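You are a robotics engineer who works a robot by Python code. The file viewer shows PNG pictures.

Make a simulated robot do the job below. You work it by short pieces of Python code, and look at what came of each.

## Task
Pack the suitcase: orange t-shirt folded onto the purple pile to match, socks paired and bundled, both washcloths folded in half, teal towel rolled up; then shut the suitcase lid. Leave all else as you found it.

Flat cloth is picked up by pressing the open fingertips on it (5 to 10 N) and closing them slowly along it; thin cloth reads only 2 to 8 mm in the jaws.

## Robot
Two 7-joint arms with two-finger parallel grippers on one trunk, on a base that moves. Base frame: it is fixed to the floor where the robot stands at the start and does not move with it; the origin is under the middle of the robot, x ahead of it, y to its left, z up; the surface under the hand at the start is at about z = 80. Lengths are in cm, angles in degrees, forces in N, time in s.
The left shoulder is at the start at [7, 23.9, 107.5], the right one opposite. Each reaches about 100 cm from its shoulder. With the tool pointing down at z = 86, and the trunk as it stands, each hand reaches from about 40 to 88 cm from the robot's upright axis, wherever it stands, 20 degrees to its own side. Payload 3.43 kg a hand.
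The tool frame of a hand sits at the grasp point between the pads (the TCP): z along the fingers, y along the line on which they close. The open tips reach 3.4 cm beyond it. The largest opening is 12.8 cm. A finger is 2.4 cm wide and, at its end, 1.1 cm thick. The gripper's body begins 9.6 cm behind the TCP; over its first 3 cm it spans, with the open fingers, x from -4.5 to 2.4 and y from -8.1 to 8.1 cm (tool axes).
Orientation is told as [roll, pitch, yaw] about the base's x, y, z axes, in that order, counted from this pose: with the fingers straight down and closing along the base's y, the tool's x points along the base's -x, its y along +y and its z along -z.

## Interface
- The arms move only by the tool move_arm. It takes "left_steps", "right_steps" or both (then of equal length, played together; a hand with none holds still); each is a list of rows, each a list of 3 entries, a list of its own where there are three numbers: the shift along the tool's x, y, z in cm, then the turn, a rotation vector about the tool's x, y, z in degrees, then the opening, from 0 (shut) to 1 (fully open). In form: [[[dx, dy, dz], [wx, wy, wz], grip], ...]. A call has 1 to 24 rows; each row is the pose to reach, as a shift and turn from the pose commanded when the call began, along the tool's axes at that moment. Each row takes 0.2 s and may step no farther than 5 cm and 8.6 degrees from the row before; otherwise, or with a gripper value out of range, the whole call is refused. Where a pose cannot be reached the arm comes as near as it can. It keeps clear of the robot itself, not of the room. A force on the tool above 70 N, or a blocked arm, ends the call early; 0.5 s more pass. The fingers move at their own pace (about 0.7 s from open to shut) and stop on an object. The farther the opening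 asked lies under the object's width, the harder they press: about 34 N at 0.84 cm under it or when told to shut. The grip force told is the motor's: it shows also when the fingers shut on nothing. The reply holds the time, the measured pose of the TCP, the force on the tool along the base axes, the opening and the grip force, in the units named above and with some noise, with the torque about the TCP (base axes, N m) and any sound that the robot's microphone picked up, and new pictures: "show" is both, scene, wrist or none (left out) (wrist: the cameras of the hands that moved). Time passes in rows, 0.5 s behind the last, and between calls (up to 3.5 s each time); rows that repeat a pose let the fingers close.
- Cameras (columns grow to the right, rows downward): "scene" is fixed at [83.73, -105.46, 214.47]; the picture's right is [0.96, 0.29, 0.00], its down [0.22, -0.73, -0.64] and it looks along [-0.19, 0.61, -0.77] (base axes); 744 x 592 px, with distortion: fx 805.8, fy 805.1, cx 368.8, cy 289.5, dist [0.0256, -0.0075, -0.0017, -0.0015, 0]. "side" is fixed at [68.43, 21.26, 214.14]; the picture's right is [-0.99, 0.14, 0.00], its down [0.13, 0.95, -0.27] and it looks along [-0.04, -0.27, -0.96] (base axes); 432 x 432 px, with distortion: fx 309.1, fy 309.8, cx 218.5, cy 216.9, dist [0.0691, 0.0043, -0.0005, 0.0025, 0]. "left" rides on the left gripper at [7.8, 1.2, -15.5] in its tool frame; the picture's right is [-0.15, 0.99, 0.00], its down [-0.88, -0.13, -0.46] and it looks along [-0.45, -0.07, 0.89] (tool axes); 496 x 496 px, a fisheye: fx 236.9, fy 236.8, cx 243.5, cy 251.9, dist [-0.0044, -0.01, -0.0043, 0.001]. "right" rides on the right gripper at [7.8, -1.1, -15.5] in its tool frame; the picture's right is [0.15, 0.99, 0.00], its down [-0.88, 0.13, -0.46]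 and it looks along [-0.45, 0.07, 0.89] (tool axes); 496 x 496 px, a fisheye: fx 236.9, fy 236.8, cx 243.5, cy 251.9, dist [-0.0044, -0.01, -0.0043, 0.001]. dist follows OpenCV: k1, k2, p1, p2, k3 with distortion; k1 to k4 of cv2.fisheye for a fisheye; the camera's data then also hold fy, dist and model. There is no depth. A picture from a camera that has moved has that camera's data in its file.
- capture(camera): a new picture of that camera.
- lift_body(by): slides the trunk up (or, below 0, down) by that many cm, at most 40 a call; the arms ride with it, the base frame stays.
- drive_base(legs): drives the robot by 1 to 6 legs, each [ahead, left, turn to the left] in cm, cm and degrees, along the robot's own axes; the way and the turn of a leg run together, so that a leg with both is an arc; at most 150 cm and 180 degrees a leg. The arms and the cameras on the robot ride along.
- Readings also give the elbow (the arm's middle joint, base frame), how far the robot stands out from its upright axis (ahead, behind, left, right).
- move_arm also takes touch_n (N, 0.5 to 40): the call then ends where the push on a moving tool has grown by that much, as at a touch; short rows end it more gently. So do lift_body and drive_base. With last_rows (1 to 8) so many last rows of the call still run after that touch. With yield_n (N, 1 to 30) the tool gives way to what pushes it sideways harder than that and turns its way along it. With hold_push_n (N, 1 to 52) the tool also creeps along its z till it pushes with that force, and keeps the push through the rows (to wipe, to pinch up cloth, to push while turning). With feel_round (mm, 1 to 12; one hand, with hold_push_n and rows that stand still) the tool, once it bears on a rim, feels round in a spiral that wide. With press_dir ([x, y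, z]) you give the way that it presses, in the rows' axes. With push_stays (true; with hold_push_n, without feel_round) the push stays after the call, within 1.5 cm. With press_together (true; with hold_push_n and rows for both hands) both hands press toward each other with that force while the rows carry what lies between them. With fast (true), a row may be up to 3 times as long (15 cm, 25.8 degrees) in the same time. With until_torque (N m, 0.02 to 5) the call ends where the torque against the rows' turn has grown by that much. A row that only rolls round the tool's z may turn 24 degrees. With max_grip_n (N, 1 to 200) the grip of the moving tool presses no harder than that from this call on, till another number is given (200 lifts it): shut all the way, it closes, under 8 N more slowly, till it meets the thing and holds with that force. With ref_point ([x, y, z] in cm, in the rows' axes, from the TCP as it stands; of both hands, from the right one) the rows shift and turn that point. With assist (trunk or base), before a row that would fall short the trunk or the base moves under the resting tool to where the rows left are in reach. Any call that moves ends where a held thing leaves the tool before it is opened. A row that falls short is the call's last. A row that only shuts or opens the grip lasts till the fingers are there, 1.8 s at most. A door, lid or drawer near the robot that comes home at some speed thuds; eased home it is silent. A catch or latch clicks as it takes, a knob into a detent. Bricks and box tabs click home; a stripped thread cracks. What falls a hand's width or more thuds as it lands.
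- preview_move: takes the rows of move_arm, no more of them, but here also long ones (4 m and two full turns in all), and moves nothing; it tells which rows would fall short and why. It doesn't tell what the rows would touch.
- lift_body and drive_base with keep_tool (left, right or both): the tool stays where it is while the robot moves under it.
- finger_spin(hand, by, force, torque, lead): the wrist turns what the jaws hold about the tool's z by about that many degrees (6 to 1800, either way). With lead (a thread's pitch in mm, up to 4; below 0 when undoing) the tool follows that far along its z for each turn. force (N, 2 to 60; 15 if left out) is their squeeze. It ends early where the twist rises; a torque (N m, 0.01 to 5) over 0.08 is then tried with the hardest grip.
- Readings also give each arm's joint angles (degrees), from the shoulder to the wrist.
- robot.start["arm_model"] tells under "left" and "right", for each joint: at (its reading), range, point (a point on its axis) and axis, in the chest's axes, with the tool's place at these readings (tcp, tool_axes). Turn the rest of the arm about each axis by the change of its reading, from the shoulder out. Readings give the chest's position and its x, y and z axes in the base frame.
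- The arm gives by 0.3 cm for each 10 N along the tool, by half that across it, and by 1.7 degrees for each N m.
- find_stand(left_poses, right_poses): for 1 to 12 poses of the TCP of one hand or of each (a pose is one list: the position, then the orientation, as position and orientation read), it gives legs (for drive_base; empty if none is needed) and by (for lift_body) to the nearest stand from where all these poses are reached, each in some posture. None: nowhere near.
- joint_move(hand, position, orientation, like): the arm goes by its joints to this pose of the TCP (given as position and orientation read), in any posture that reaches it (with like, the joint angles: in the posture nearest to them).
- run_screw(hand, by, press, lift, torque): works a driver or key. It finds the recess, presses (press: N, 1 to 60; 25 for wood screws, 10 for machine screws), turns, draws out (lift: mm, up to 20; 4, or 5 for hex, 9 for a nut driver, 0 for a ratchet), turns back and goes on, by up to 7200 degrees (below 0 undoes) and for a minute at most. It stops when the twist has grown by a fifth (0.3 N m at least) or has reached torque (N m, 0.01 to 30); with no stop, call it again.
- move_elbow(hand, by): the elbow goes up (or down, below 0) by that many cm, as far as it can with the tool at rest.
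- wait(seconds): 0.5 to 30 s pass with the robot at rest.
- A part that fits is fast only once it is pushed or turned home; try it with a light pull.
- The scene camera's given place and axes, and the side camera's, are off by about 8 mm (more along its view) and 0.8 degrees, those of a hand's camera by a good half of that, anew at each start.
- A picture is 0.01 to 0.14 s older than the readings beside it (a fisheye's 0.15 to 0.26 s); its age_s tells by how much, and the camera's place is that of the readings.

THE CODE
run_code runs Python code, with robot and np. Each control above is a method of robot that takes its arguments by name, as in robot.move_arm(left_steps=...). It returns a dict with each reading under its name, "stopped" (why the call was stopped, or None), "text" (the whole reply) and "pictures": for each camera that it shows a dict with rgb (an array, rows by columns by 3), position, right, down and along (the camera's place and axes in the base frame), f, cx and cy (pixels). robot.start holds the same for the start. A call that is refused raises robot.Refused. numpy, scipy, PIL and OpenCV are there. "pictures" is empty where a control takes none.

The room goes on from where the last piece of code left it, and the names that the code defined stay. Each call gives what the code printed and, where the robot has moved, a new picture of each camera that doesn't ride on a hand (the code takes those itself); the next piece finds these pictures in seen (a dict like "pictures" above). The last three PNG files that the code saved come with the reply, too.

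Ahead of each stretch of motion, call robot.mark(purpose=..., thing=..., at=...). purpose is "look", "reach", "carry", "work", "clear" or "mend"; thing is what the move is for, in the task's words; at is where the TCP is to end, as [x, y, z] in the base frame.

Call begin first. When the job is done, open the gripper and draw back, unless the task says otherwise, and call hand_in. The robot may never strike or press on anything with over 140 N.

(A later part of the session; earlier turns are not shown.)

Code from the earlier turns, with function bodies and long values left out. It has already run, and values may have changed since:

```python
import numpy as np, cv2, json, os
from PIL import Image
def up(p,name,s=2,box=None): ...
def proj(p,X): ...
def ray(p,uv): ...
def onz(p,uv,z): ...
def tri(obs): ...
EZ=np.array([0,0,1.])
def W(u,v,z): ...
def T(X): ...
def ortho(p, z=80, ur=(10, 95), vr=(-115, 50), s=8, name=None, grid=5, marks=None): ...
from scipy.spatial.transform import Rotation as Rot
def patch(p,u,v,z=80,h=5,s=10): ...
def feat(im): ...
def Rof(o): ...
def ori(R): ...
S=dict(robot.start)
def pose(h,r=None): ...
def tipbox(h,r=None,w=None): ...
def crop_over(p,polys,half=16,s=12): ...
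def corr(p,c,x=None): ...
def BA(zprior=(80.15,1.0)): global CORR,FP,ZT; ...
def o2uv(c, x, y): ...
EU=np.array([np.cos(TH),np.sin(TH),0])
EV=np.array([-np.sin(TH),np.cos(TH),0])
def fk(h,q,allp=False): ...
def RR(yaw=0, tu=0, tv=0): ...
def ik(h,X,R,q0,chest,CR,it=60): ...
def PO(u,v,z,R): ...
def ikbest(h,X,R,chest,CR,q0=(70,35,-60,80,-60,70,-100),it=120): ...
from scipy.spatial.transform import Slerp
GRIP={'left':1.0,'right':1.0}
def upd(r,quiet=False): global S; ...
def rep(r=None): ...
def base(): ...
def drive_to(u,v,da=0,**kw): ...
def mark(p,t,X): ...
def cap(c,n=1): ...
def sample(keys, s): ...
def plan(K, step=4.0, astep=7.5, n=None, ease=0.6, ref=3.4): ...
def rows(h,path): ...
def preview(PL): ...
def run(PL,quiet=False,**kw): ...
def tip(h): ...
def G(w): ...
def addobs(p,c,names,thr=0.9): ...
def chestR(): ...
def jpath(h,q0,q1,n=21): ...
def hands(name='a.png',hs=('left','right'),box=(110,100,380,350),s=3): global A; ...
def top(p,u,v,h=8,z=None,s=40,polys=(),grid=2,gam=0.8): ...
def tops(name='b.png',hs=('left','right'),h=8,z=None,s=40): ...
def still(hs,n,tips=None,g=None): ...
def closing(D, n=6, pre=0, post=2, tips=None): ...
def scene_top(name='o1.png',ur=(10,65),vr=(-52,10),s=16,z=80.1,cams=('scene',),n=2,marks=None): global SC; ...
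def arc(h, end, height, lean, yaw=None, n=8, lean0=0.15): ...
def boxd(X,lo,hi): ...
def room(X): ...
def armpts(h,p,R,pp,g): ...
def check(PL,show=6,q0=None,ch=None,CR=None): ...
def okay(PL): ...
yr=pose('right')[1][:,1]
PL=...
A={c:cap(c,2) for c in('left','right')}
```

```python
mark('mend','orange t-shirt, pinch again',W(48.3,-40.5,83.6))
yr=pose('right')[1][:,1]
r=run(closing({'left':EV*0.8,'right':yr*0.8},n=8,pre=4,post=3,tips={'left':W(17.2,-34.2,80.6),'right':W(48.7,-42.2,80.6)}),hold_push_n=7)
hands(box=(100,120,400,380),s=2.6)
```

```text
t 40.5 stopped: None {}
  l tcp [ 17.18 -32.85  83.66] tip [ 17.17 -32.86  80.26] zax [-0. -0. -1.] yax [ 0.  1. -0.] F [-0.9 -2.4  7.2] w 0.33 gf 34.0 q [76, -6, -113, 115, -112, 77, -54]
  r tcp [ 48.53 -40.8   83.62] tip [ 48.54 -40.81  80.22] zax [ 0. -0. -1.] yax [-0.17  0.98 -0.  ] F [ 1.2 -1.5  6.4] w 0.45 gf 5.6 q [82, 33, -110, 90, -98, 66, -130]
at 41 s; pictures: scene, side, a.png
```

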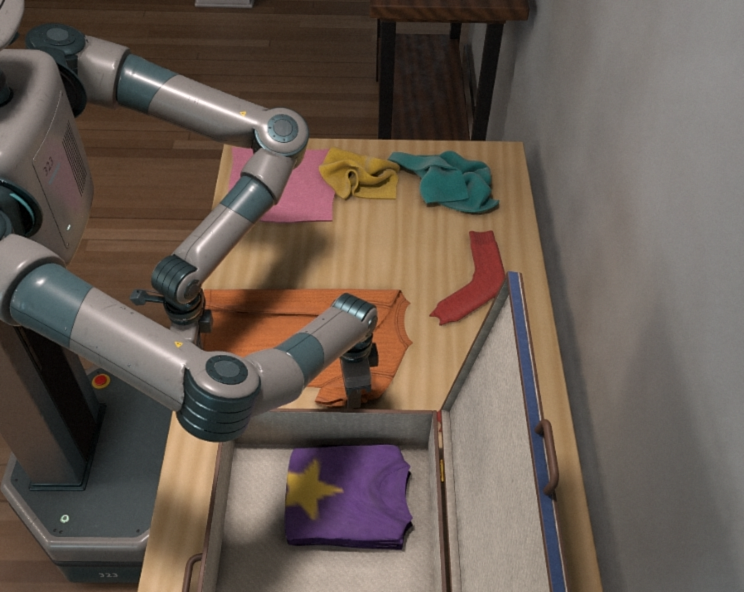

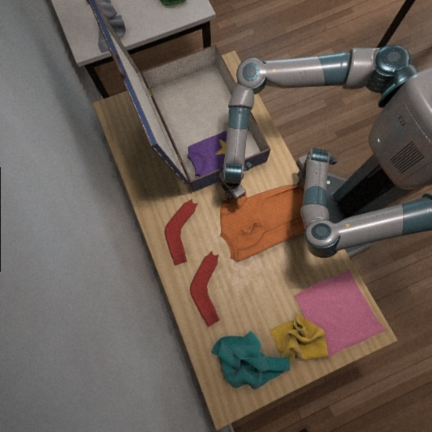

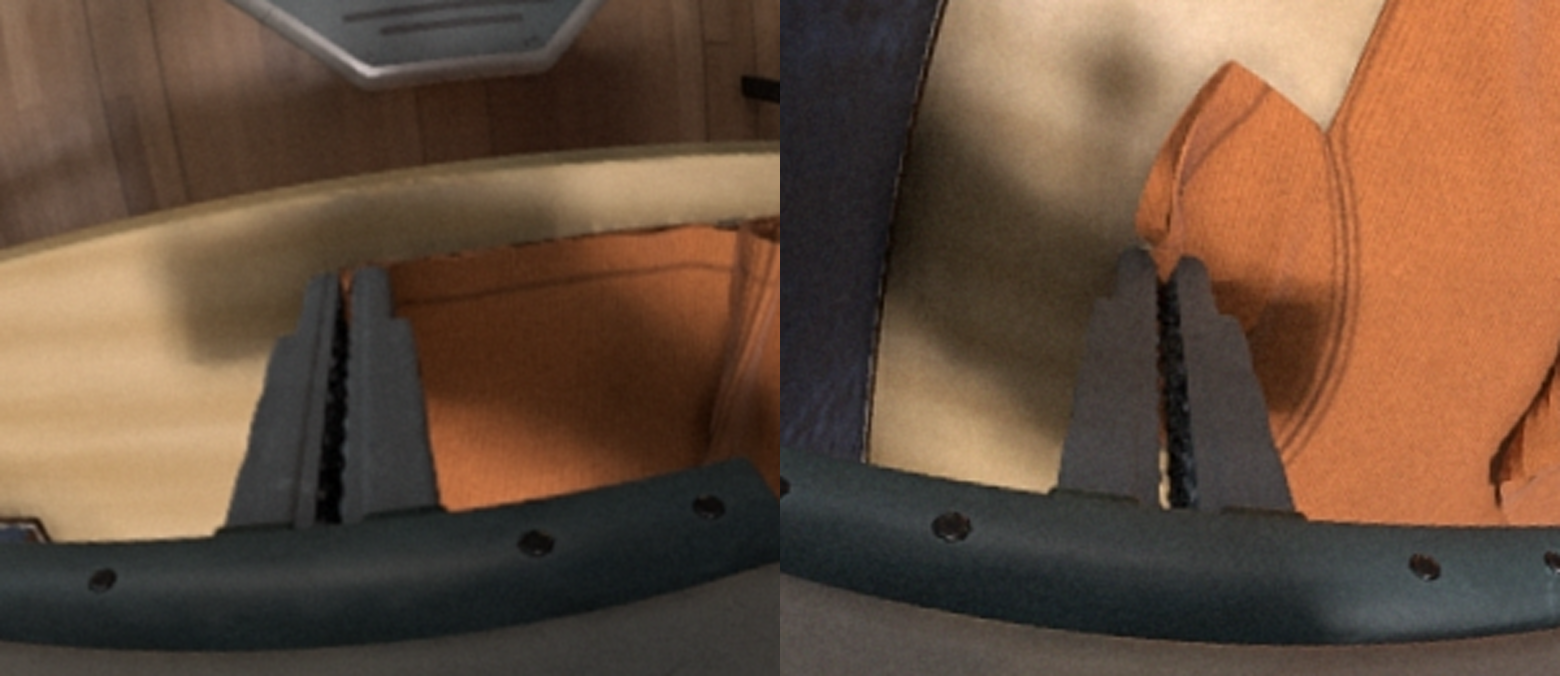

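```python
PL=plan({'right':arc('right',(48.6,-19.6,82.6),8,(0,42),yaw=0),'left':arc('left',(17.2,-26.9,82.0),2.2,(0,48))},step=3.0,astep=6)
if okay(PL):
    mark('work','fold the right side of the orange t-shirt in',PL['right'][-1][0])
    run(PL);scene_top(cams=('scene','side'),s=13)
```

```text
chk right ikerr 0.0 margin (1, np.int64(2)) {'case': (2.8, 'body', 0)} qend [76, -22, -121, 36, -98, 102, -118]
 chk left ikerr 0.0 margin (8, np.int64(5)) {'table': (4.6, 'body', 12)} qend [59, 36, -112, 132, -156, 35, -63]
 chk arms apart 13.8 row 8
13 rows: every row is in reach
t 44.5 stopped: None {}
  l tcp [ 17.28 -24.26  83.99] tip [ 17.28 -26.78  81.71] zax [ 0.   -0.74 -0.67] yax [ 0.    0.67 -0.74] F [1.4 1.9 0.5] w 0.32 gf 34.1 q [56, 36, -109, 132, -154, 37, -67]
  r tcp [ 48.49 -17.23  84.82] tip [ 48.5  -19.49  82.29] zax [ 0.   -0.67 -0.75] yax [-0.    0.75 -0.67] F [-0.6 -0.9 -0.1] w 0.44 gf 5.6 q [77, -21, -122, 39, -96, 101, -116]
at 45 s; pictures: scene, side, o1.png
```

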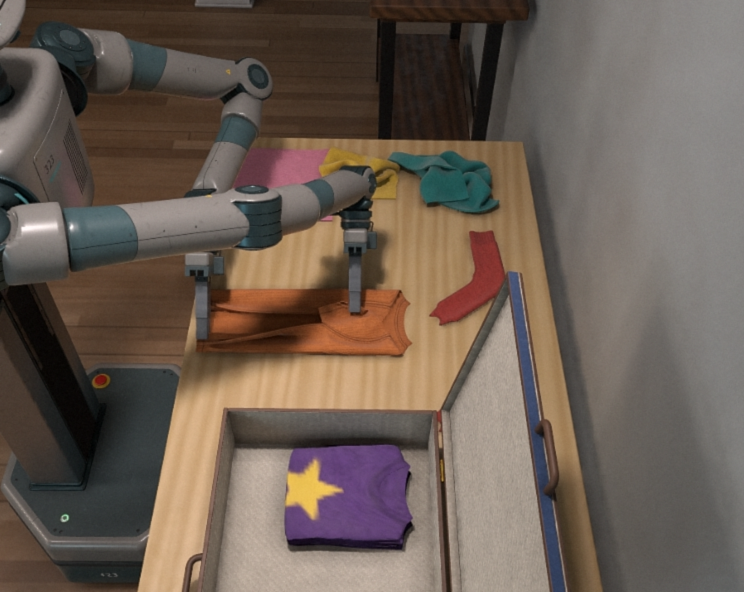

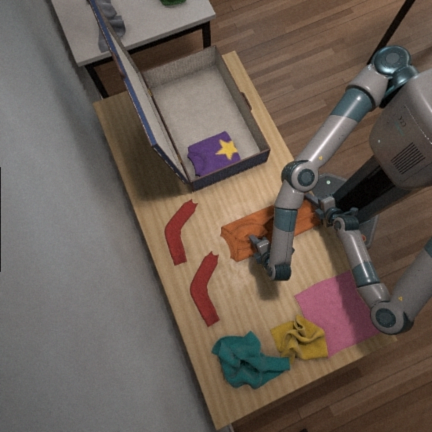

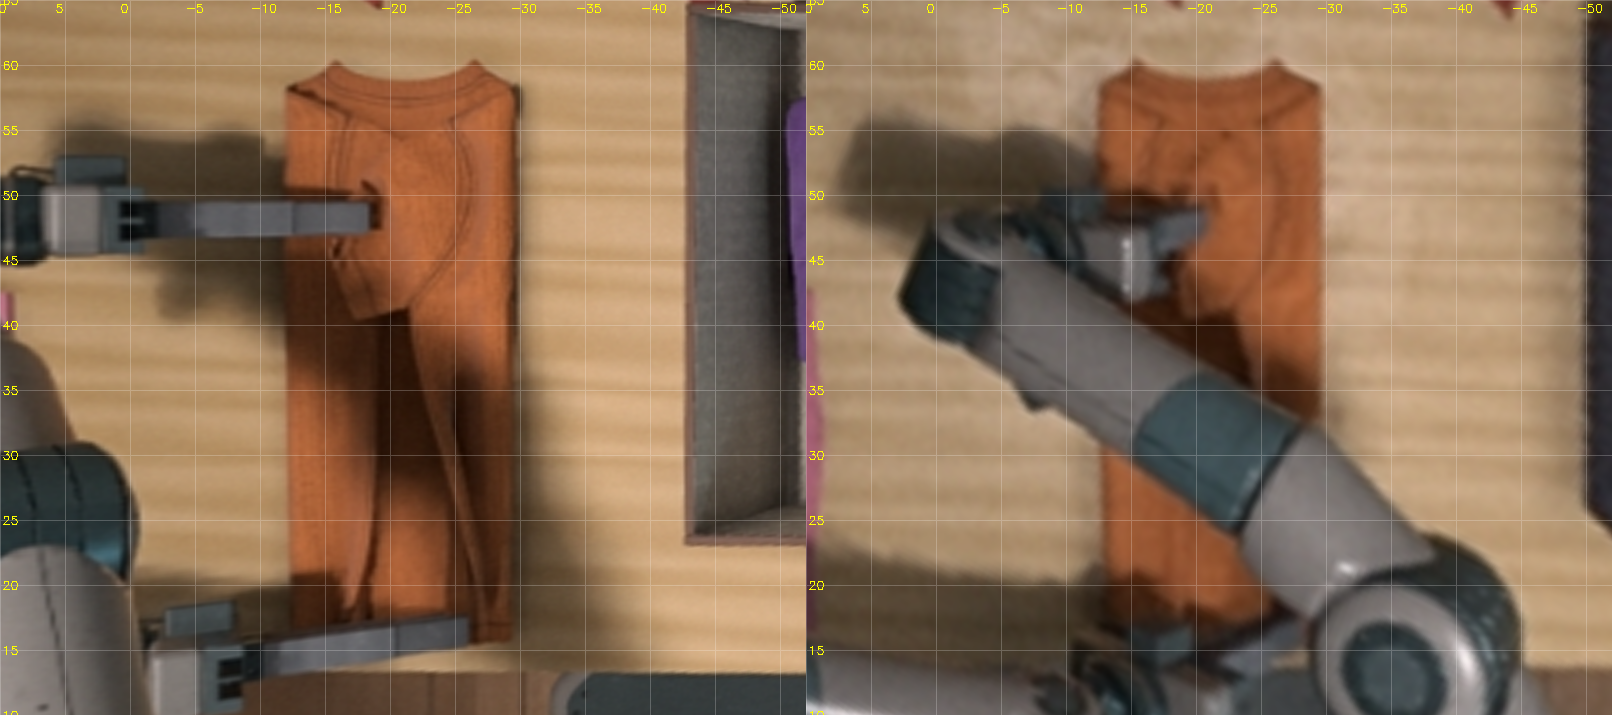

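```python
def opening(hs,w,n=3,dz=0.5):
    out={}
    for h in hs:
        p,R=pose(h);out[h]=[(p+EZ*dz*min(1,(i+1)/2),R,G(w*min(1,(i+1)/2))) for i in range(n)]
    return out
def cat(*PLs): return {h:sum([P_[h] for P_ in PLs],[]) for h in PLs[0]}
class At:
    # plan as if the hands stood at the end of PL
    def __init__(s,PL): s.PL=PL
    def __enter__(s):
        global S
        s.S=S;s.G=dict(GRIP);S=dict(S)
        for h,p in s.PL.items():
            S[h+'_position']=p[-1][0];S[h+'_orientation']=ori(p[-1][1]);GRIP[h]=p[-1][2]
    def __exit__(s,*a):
        global S
        S=s.S;GRIP.update(s.G)
P1_=opening(['left','right'],2.2,3,0.4)
with At(P1_):
    P2_=plan({'left':[(W(17.3,-24.3,84.2),RR(0,0,46),G(3)),(W(18.5,-17,87),RR(35,0,33),G(4)),(W(18.5,-12,86),RR(70,0,24),G(4)),(W(18.3,-14.6,83),RR(90,0,18),G(4))],
              'right':[(W(48.5,-17.3,85),RR(0,0,39),G(3)),(W(42,-22,90),RR(-25,0,10),G(4)),(W(27,-28,88),RR(-65,0,-14),G(4)),(W(18.3,-27.6,83),RR(-90,0,-18),G(4))]},step=4,astep=7.8)
PL=cat(P1_,P2_)
print(okay(PL))
with At(PL):
    P3_=plan({'left':[(W(20,-14.6,81),None,0)]+[(W(30,-14.6,95),RR(90,0,18),0),(W(45,-14.6,93),RR(90,20,18),0),(W(54,-14.6,83),RR(90,30,18),0)],
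      'right':[(W(20,-27.6,81),None,0)]+[(W(30,-27.6,95),RR(-90,0,-18),0),(W(45,-27.6,93),RR(-90,20,-18),0),(W(54,-27.6,83),RR(-90,30,-18),0)]})
okay(cat(PL,P3_))
```

```text
chk left ikerr 2.5 margin (1, np.int64(4)) {'table': (4.6, 'body', 0)} qend [58, 38, -95, 141, -130, 76, 13]
 chk right ikerr 0.2 margin (1, np.int64(2)) {} qend [54, 40, -91, 141, -129, 78, 10]
 chk arms apart 4.5 row 19
20 rows: left hand would fall short: row 13, 14, 15 (row 13: joint 4 at its end (1 is at the shoulder); short by 1.0 cm and 6.0 degrees; another posture of the arm reaches the last pose; with assist the robot looks for a place from which the rows are in reach)
False
 chk left ikerr 36.8 margin (1, np.int64(4)) {'table': (4.6, 'body', 0)} qend [74, -21, -90, 3, -74, 107, -101]
 chk right ikerr 5.9 margin (1, np.int64(2)) {} qend [73, -8, -85, 3, -76, 102, -85]
 chk arms apart -4.0 row 34
35 rows: left hand would fall short: row 9, 10, 11, 24 (row 9: joint 4 at its end (1 is at the shoulder); short by 1.0 cm and 6.0 degrees; the last pose is in reach with the trunk moved by -5.0 cm; with assist the robot looks for a place from which the rows are in reach)
right hand would fall short: row 24 (row 24: the arm is stretched; short by 1.3 cm and 1.0 degrees; the last pose is in reach with the trunk moved by -5.0 cm; with assist the robot looks for a place from which the rows are in reach)
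at 45 s; pictures: scene, side
```

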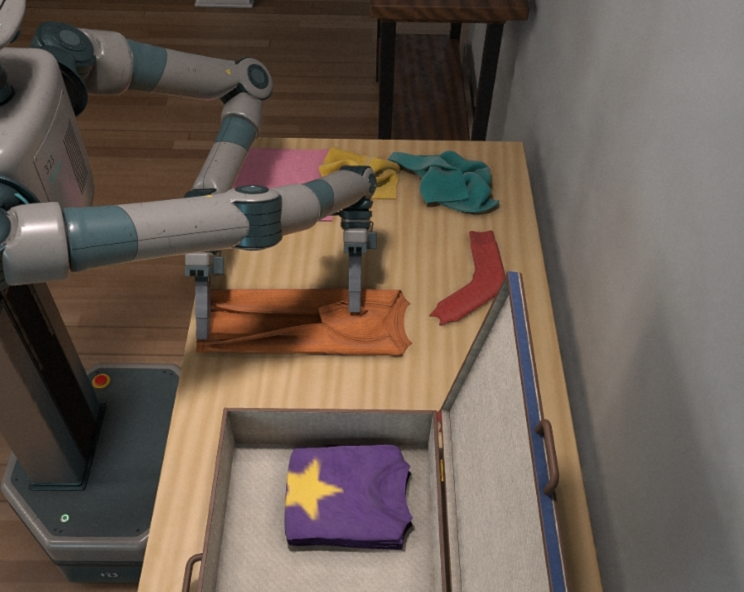

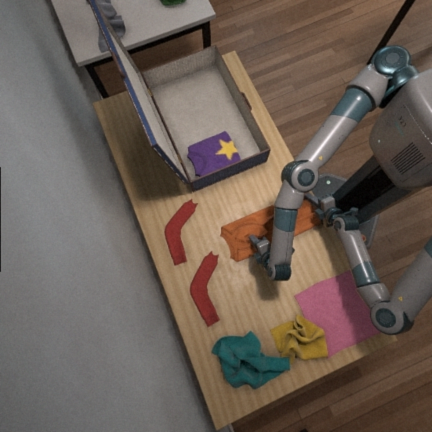

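```python
with At(P1_):
    P2_=plan({'left':[(W(17.6,-24.8,83.8),RR(0,0,46),G(3)),(W(20,-20,84.2),RR(25,0,33),G(4)),(W(21,-15.5,84),RR(62,0,21),G(4)),(W(18.5,-14.6,82.6),RR(90,0,16),G(4))],
              'right':[(W(48.5,-17.3,85),RR(0,0,39),G(3)),(W(42,-22,88),RR(-25,0,10),G(4)),(W(28,-28,86),RR(-65,0,-14),G(4)),(W(18.5,-27.6,82.6),RR(-90,0,-16),G(4))]},step=4,astep=7.8)
PL=cat(P1_,P2_)
ok=okay(PL)
with At(PL):
    P3_=plan({'left':[(W(20,-14.6,81),None,0)]+[(W(29,-14.6,93),RR(90,0,16),0),(W(45,-14.6,93),RR(90,12,16),0),(W(54.8,-14.6,83),RR(90,20,16),0)],
      'right':[(W(20,-27.6,81),None,0)]+[(W(29,-27.6,93),RR(-90,0,-16),0),(W(45,-27.6,93),RR(-90,12,-16),0),(W(54.8,-27.6,83),RR(-90,20,-16),0)]})
ok2=okay(cat(PL,P3_))
if ok and ok2:
    mark('reach','orange t-shirt, hem corners',PL['left'][-1][0])
    run(PL);scene_top(cams=('scene','side'),s=13);hands(box=(60,60,430,380),s=2.2)
```

```text
chk left ikerr 0.0 margin (4, np.int64(4)) {'table': (4.6, 'body', 0)} qend [58, 37, -96, 140, -129, 78, 14]
 chk right ikerr 0.1 margin (1, np.int64(2)) {} qend [57, 38, -95, 141, -129, 78, 12]
 chk arms apart 3.0 row 19
20 rows: every row is in reach
 chk left ikerr 0.0 margin (4, np.int64(4)) {'table': (4.6, 'body', 0)} qend [73, 9, -85, 39, -79, 88, -62]
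 chk right ikerr 0.1 margin (1, np.int64(2)) {} qend [72, 10, -84, 39, -79, 88, -63]
 chk arms apart 2.9 row 34
35 rows: every row is in reach
t 50.0 stopped: None {}
  l tcp [ 18.46 -13.65  85.89] tip [ 18.45 -14.59  82.63] zax [-0.   -0.28 -0.96] yax [-1.  0.  0.] F [ 0.  -0.2  0.7] w 3.92 gf 0.1 q [54, 37, -91, 141, -129, 82, 11]
  r tcp [ 18.5  -28.45  86.01] tip [ 18.49 -27.54  82.74] zax [-0.    0.27 -0.96] yax [ 1. -0. -0.] F [0.7 0.8 0. ] w 3.84 gf 0.1 q [62, 37, -99, 141, -129, 76, 16]
at 50 s; pictures: scene, side, o1.png, a.png
```

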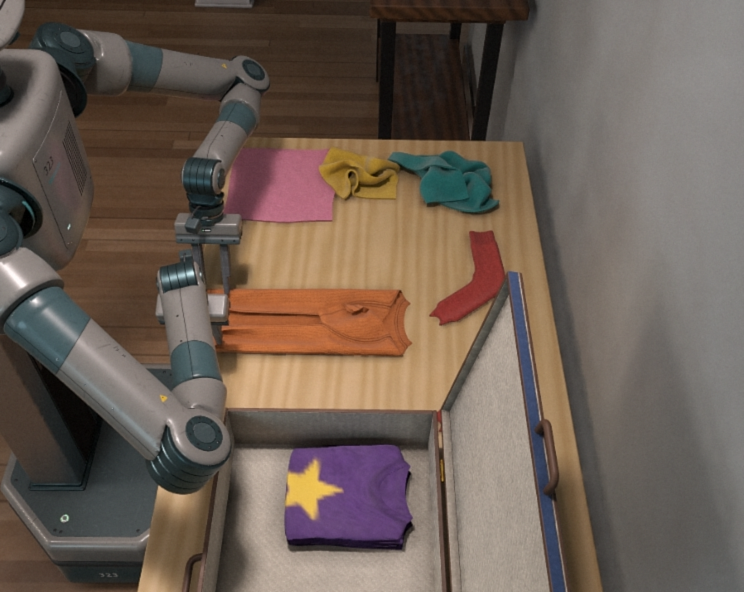

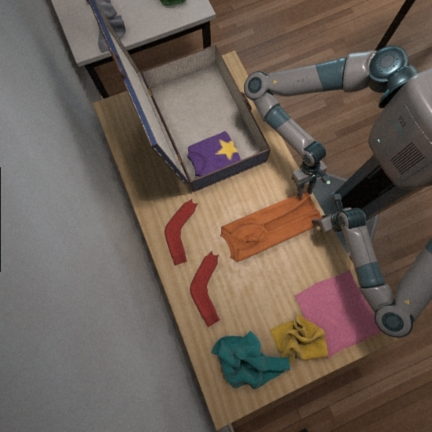

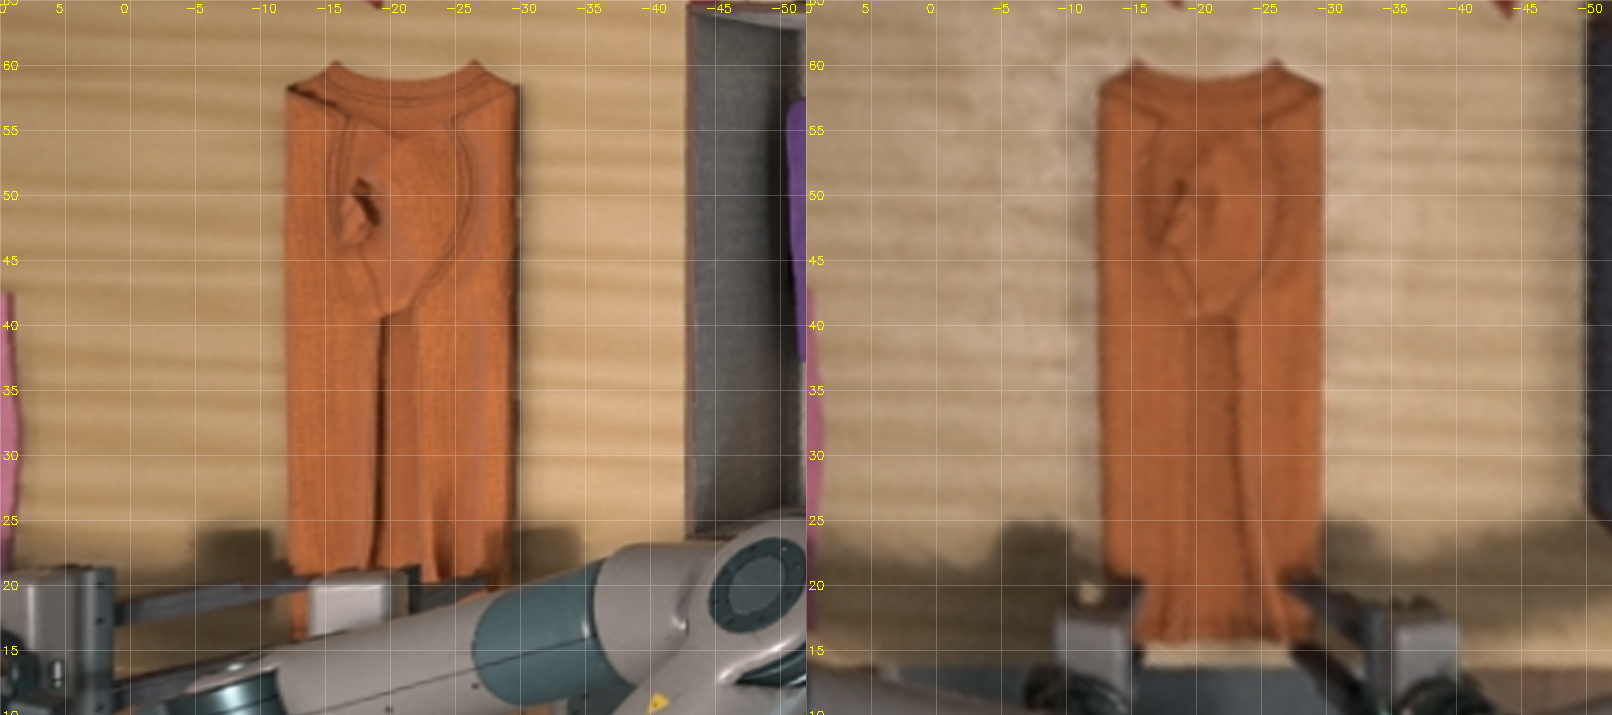

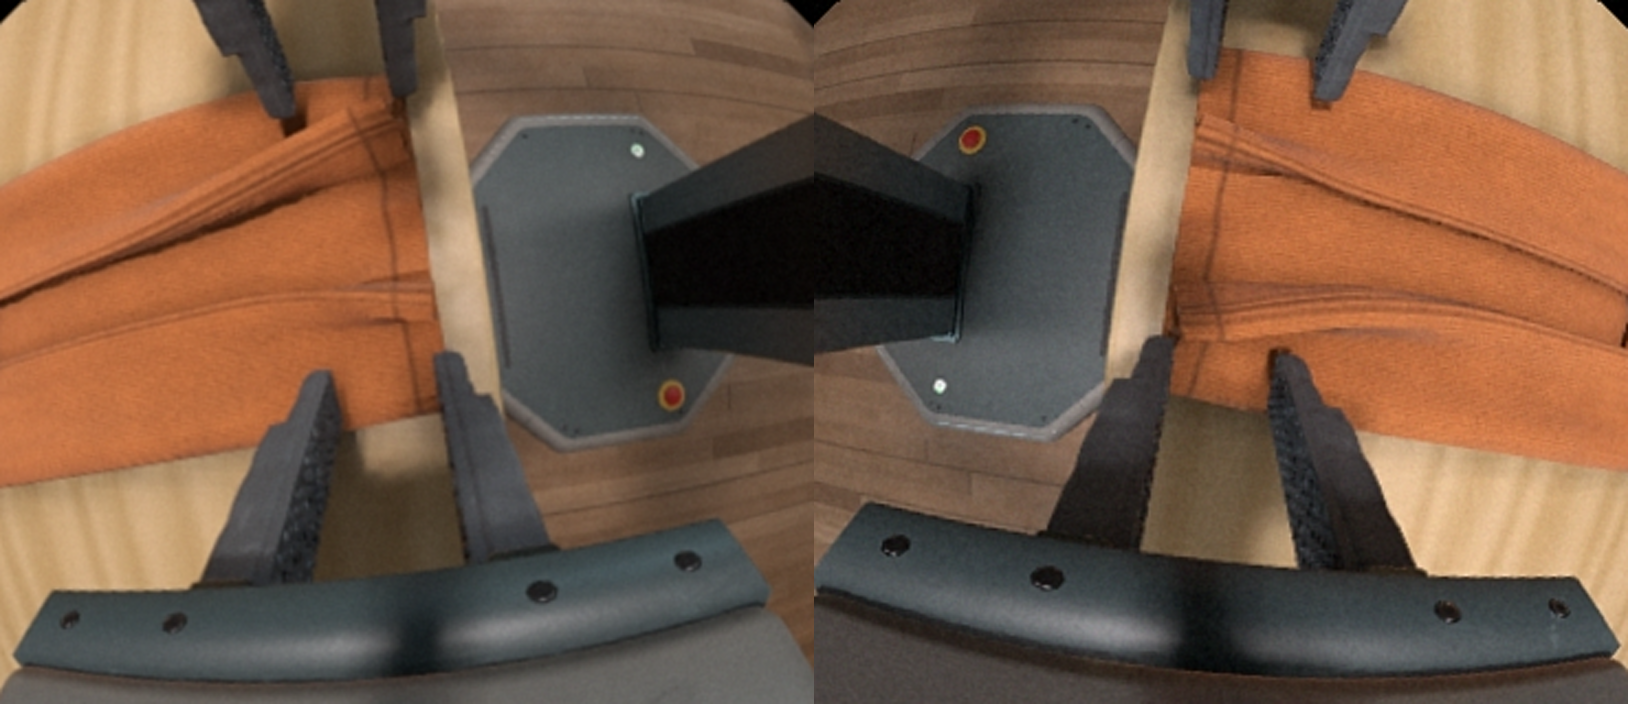

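```python
Image.fromarray(np.hstack([top(A[c],19,-21,11,80.5,36,tipbox('left')+tipbox('right')) for c in('left','right')])).save('b.png')
```

```text
at 50 s; pictures: b.png
```

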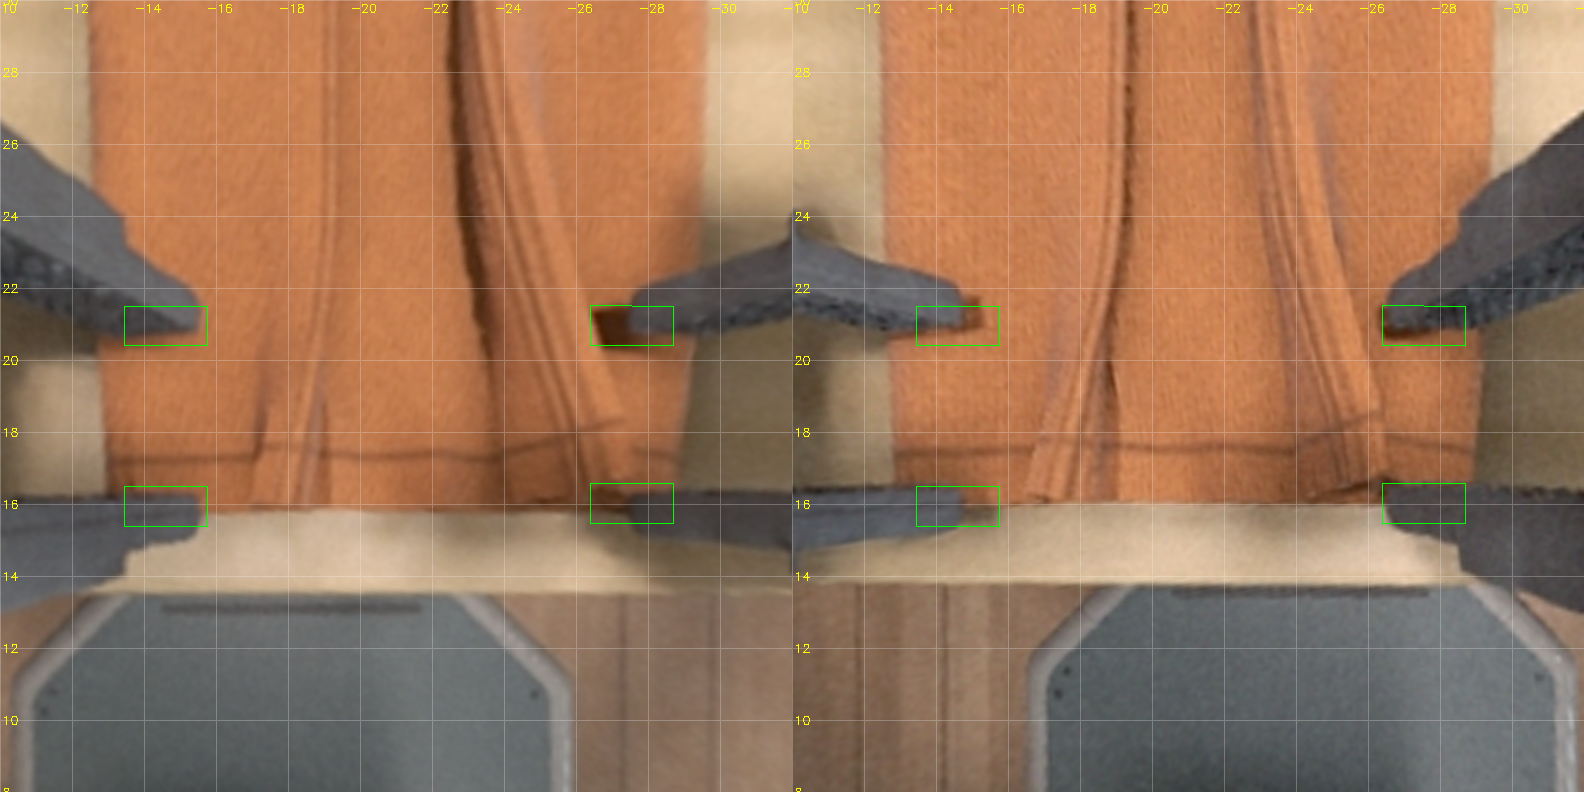

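```python
mark('work','pinch up the hem of the orange t-shirt',W(20.3,-14,84))
PL1=plan({'left':[(W(18.8,-15.0,81.3),None,G(4.5))],'right':[(W(18.8,-27.0,81.3),None,G(4.5))]},n=2)
with At(PL1): PL2=closing({'left':EU*0.8,'right':EU*0.8},n=8,pre=3,post=3)
if okay(cat(PL1,PL2)):
    run(cat(PL1,PL2),hold_push_n=7);hands(box=(60,60,430,380),s=2.2)
```

```text
chk left ikerr 0.0 margin (5, np.int64(4)) {} qend [54, 37, -91, 136, -128, 79, 7]
 chk right ikerr 0.0 margin (5, np.int64(4)) {} qend [62, 37, -99, 136, -128, 74, 12]
 chk arms apart 1.9 row 5
16 rows: every row is in reach
t 53.4 stopped: None {}
  l tcp [ 20.39 -14.31  83.98] tip [ 20.37 -15.26  80.72] zax [-0.01 -0.28 -0.96] yax [-1.    0.01  0.  ] F [-1.9  1.3  7. ] w 0.84 gf 9.8 q [53, 37, -91, 136, -129, 79, 7]
  r tcp [ 20.34 -27.67  84.01] tip [ 20.32 -26.75  80.74] zax [-0.    0.27 -0.96] yax [ 1.  0. -0.] F [-2.1  0.9  6.7] w 0.76 gf 11.3 q [61, 36, -99, 136, -129, 74, 12]
at 53 s; pictures: scene, side, a.png
```

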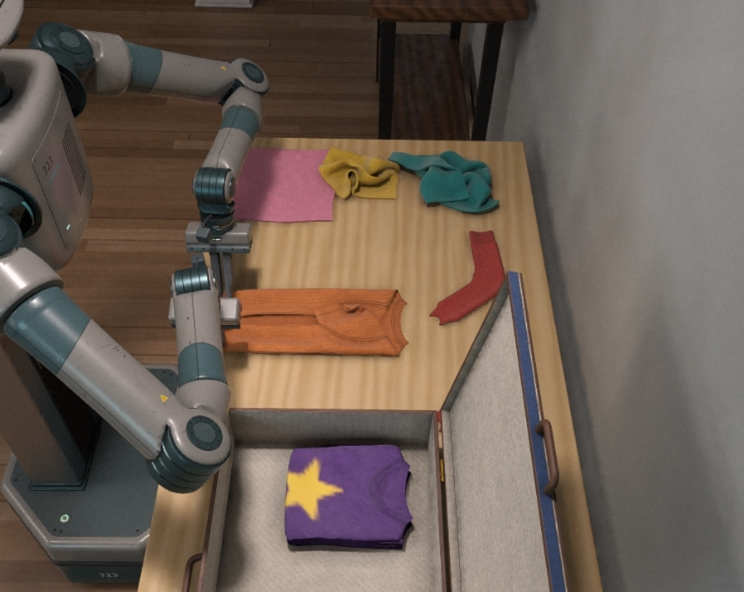

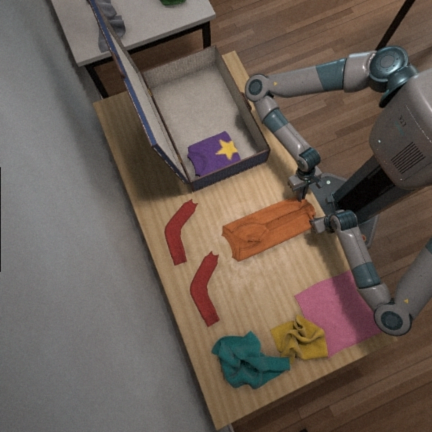

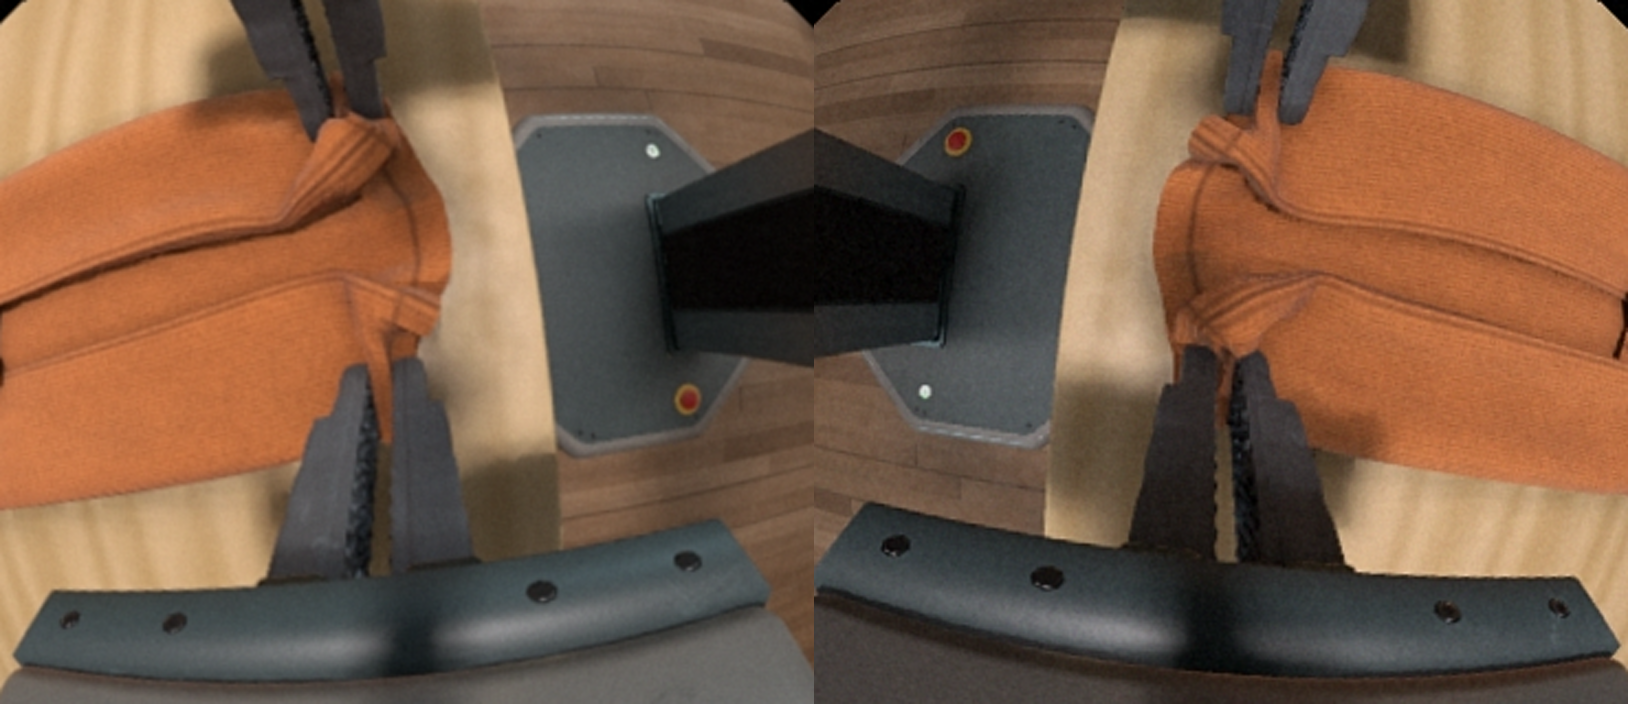

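```python
def arc2(h,end,height,R1,n=8,lean0=0.15,vmid=0):
    a=tip(h);R=pose(h)[1];end=np.array(end,float);L=[];sl=Slerp([0,1],Rot.from_matrix([R,R1]))
    for i in range(1,n+1):
        t=i/n;f=(1-np.cos(np.pi*t))/2
        X=a+(end-a)*f;X[2]+=height*np.sin(np.pi*t)
        L.append((W(*X),sl(np.clip((t-lean0)/(1-lean0),0,1)).as_matrix(),None))
    return L
PL=plan({'left':arc2('left',(53.8,-15.0,83.0),12,RR(90,22,16)),'right':arc2('right',(53.8,-27.0,83.0),12,RR(-90,22,-16))},step=3.0,astep=6)
if okay(PL):
    mark('work','fold the orange t-shirt hem to collar',PL['right'][-1][0])
    run(PL);scene_top(cams=('scene','side'),s=18,ur=(28,66),vr=(-42,0),z=80.8);hands(box=(60,20,430,380),s=2.2)
```

```text
chk left ikerr 0.0 margin (7, np.int64(4)) {} qend [71, 8, -80, 37, -83, 91, -62]
 chk right ikerr 0.0 margin (7, np.int64(4)) {} qend [73, 9, -87, 38, -76, 89, -63]
 chk arms apart 1.5 row 0
18 rows: every row is in reach
t 58.4 stopped: None {}
  l tcp [ 55.17 -13.85  85.83] tip [ 53.92 -14.76  82.8 ] zax [-0.37 -0.27 -0.89] yax [-0.93  0.05  0.37] F [0.7 1.7 1.4] w 0.8 gf 8.4 q [71, 10, -79, 42, -84, 91, -60]
  r tcp [ 55.15 -28.14  85.87] tip [ 53.92 -27.22  82.84] zax [-0.36  0.27 -0.89] yax [ 0.93  0.05 -0.36] F [-0.3  1.9 -0.2] w 0.72 gf 8.6 q [73, 10, -86, 42, -77, 88, -60]
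at 59 s; pictures: scene, side, o1.png, a.png
```

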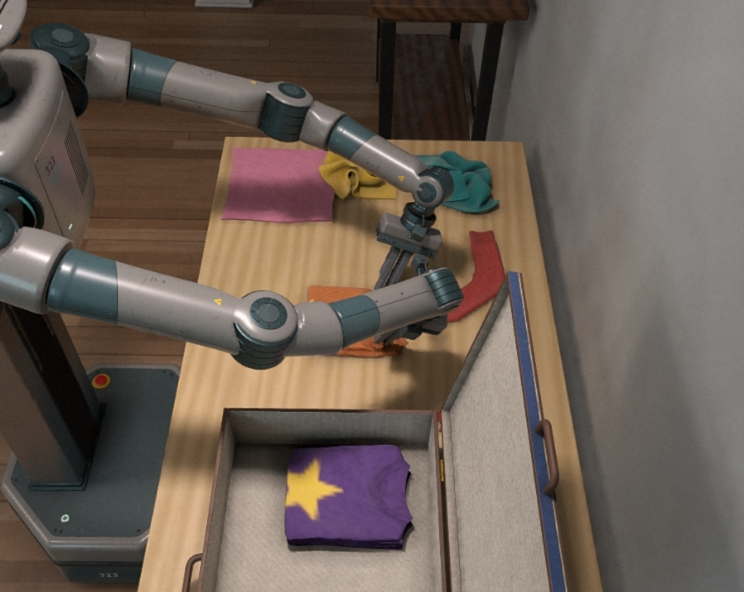

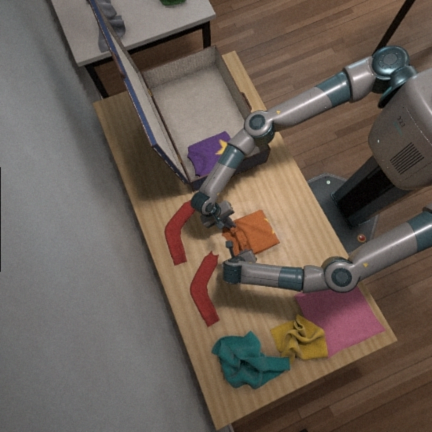

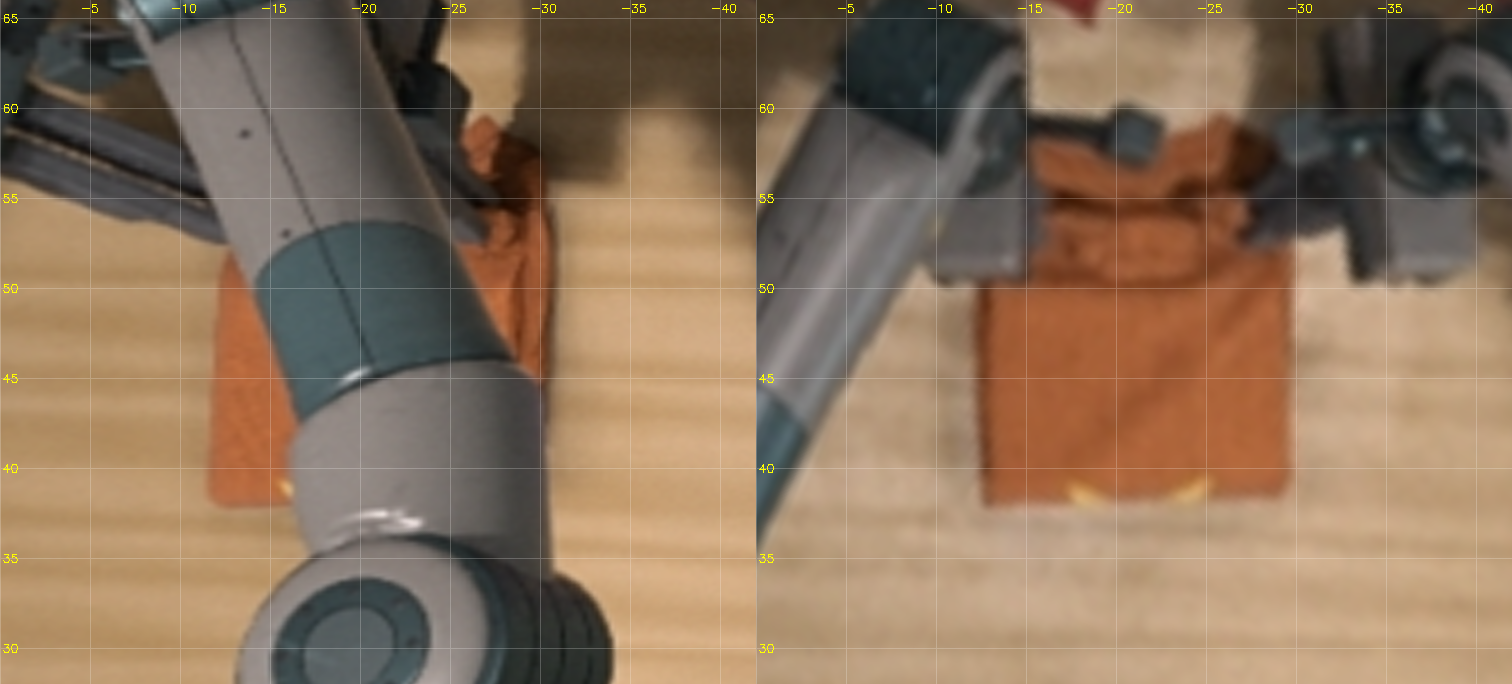

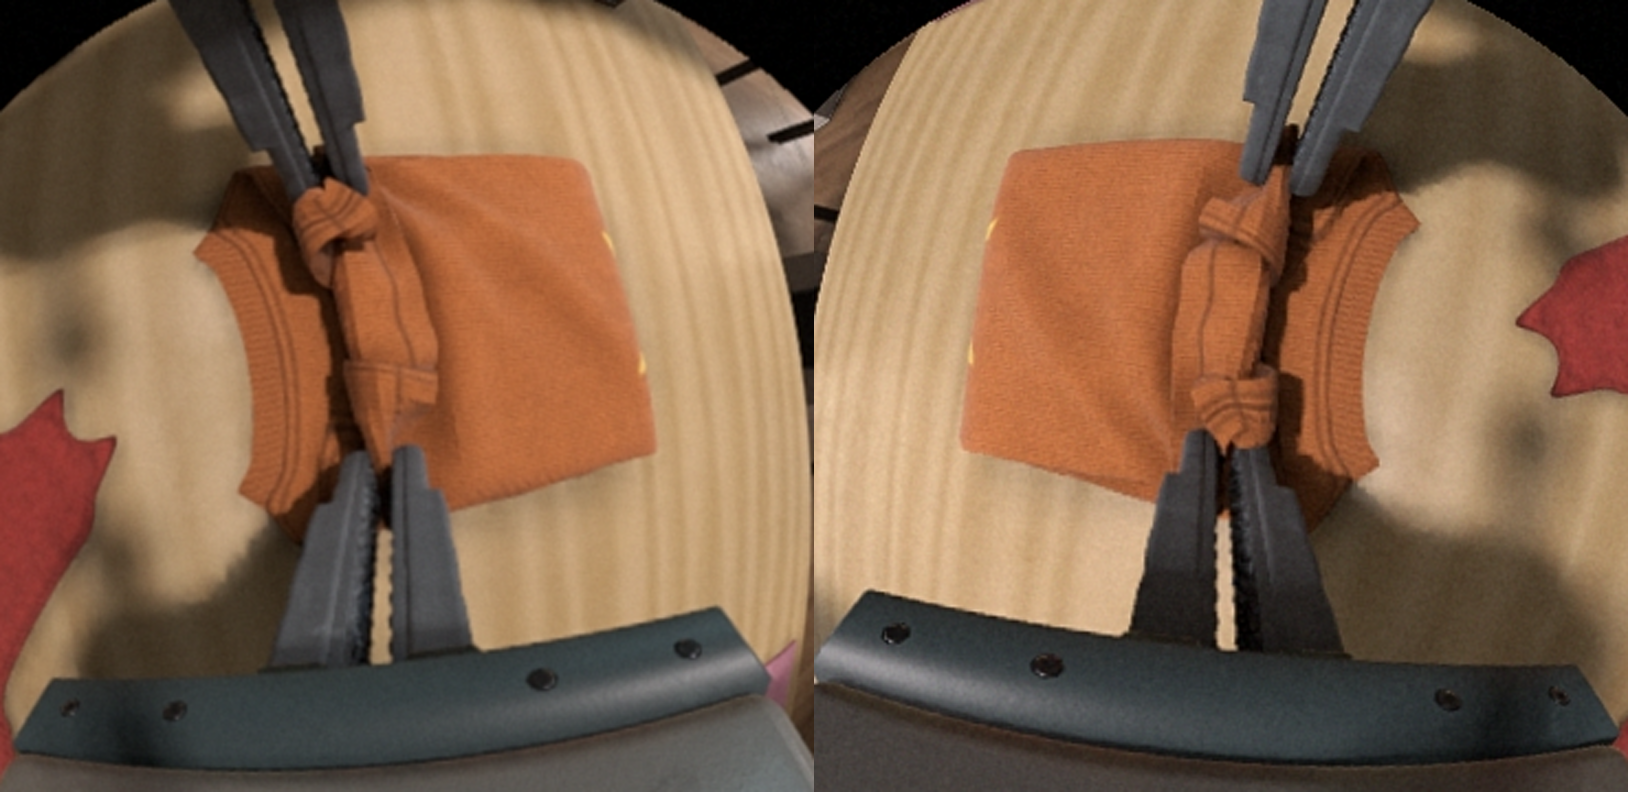

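```python
P0_=plan({'left':[(W(54.1,-14.8,82.4),None,0)],'right':[(W(54.1,-27.2,82.4),None,0)]},n=1)
with At(P0_): P1_=opening(['left','right'],3.0,3,0.3)
with At(P1_):
    P2_=plan({'left':[(W(55.3,-14,86.5),RR(90,17,16),G(3.5)),(W(52,-4,92),RR(90,5,16),G(4.5)),(W(47,9,92),RR(90,0,16),G(4.5))],
              'right':[(W(55.3,-28,86.5),RR(-86,17,-16),G(3.5)),(W(51,-25,88),RR(-45,6,-7),G(9)),(W(47,-21,84),RR(0,0,0),G(12))]},step=4,astep=7.8)
PL=cat(P0_,P1_,P2_)
if okay(PL):
    mark('reach','folded orange t-shirt',PL['right'][-1][0])
    run(PL);scene_top(cams=('scene','side'),s=18,ur=(28,66),vr=(-42,0),z=80.8);hands(box=(60,20,430,380),s=2.2)
```

```text
chk left ikerr 0.0 margin (24, np.int64(6)) {} qend [70, 54, -75, 97, -89, 80, -50]
 chk right ikerr 0.1 margin (27, np.int64(6)) {} qend [78, 14, -98, 85, -101, 79, -106]
 chk arms apart 2.2 row 0
19 rows: every row is in reach
t 63.7 stopped: None {}
  l tcp [46.95 10.02 95.21] tip [46.93  9.07 91.94] zax [-0.01 -0.28 -0.96] yax [-1.    0.    0.01] F [ 0.1  0.7 -0.1] w 4.5 gf 0.0 q [70, 54, -74, 97, -90, 80, -50]
  r tcp [ 46.97 -21.02  87.43] tip [ 46.95 -21.02  84.03] zax [-0.01  0.   -1.  ] yax [-0.  1.  0.] F [0.2 0.3 0.1] w 11.85 gf 0.0 q [78, 14, -97, 86, -101, 79, -107]
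at 64 s; pictures: scene, side, o1.png, a.png
```

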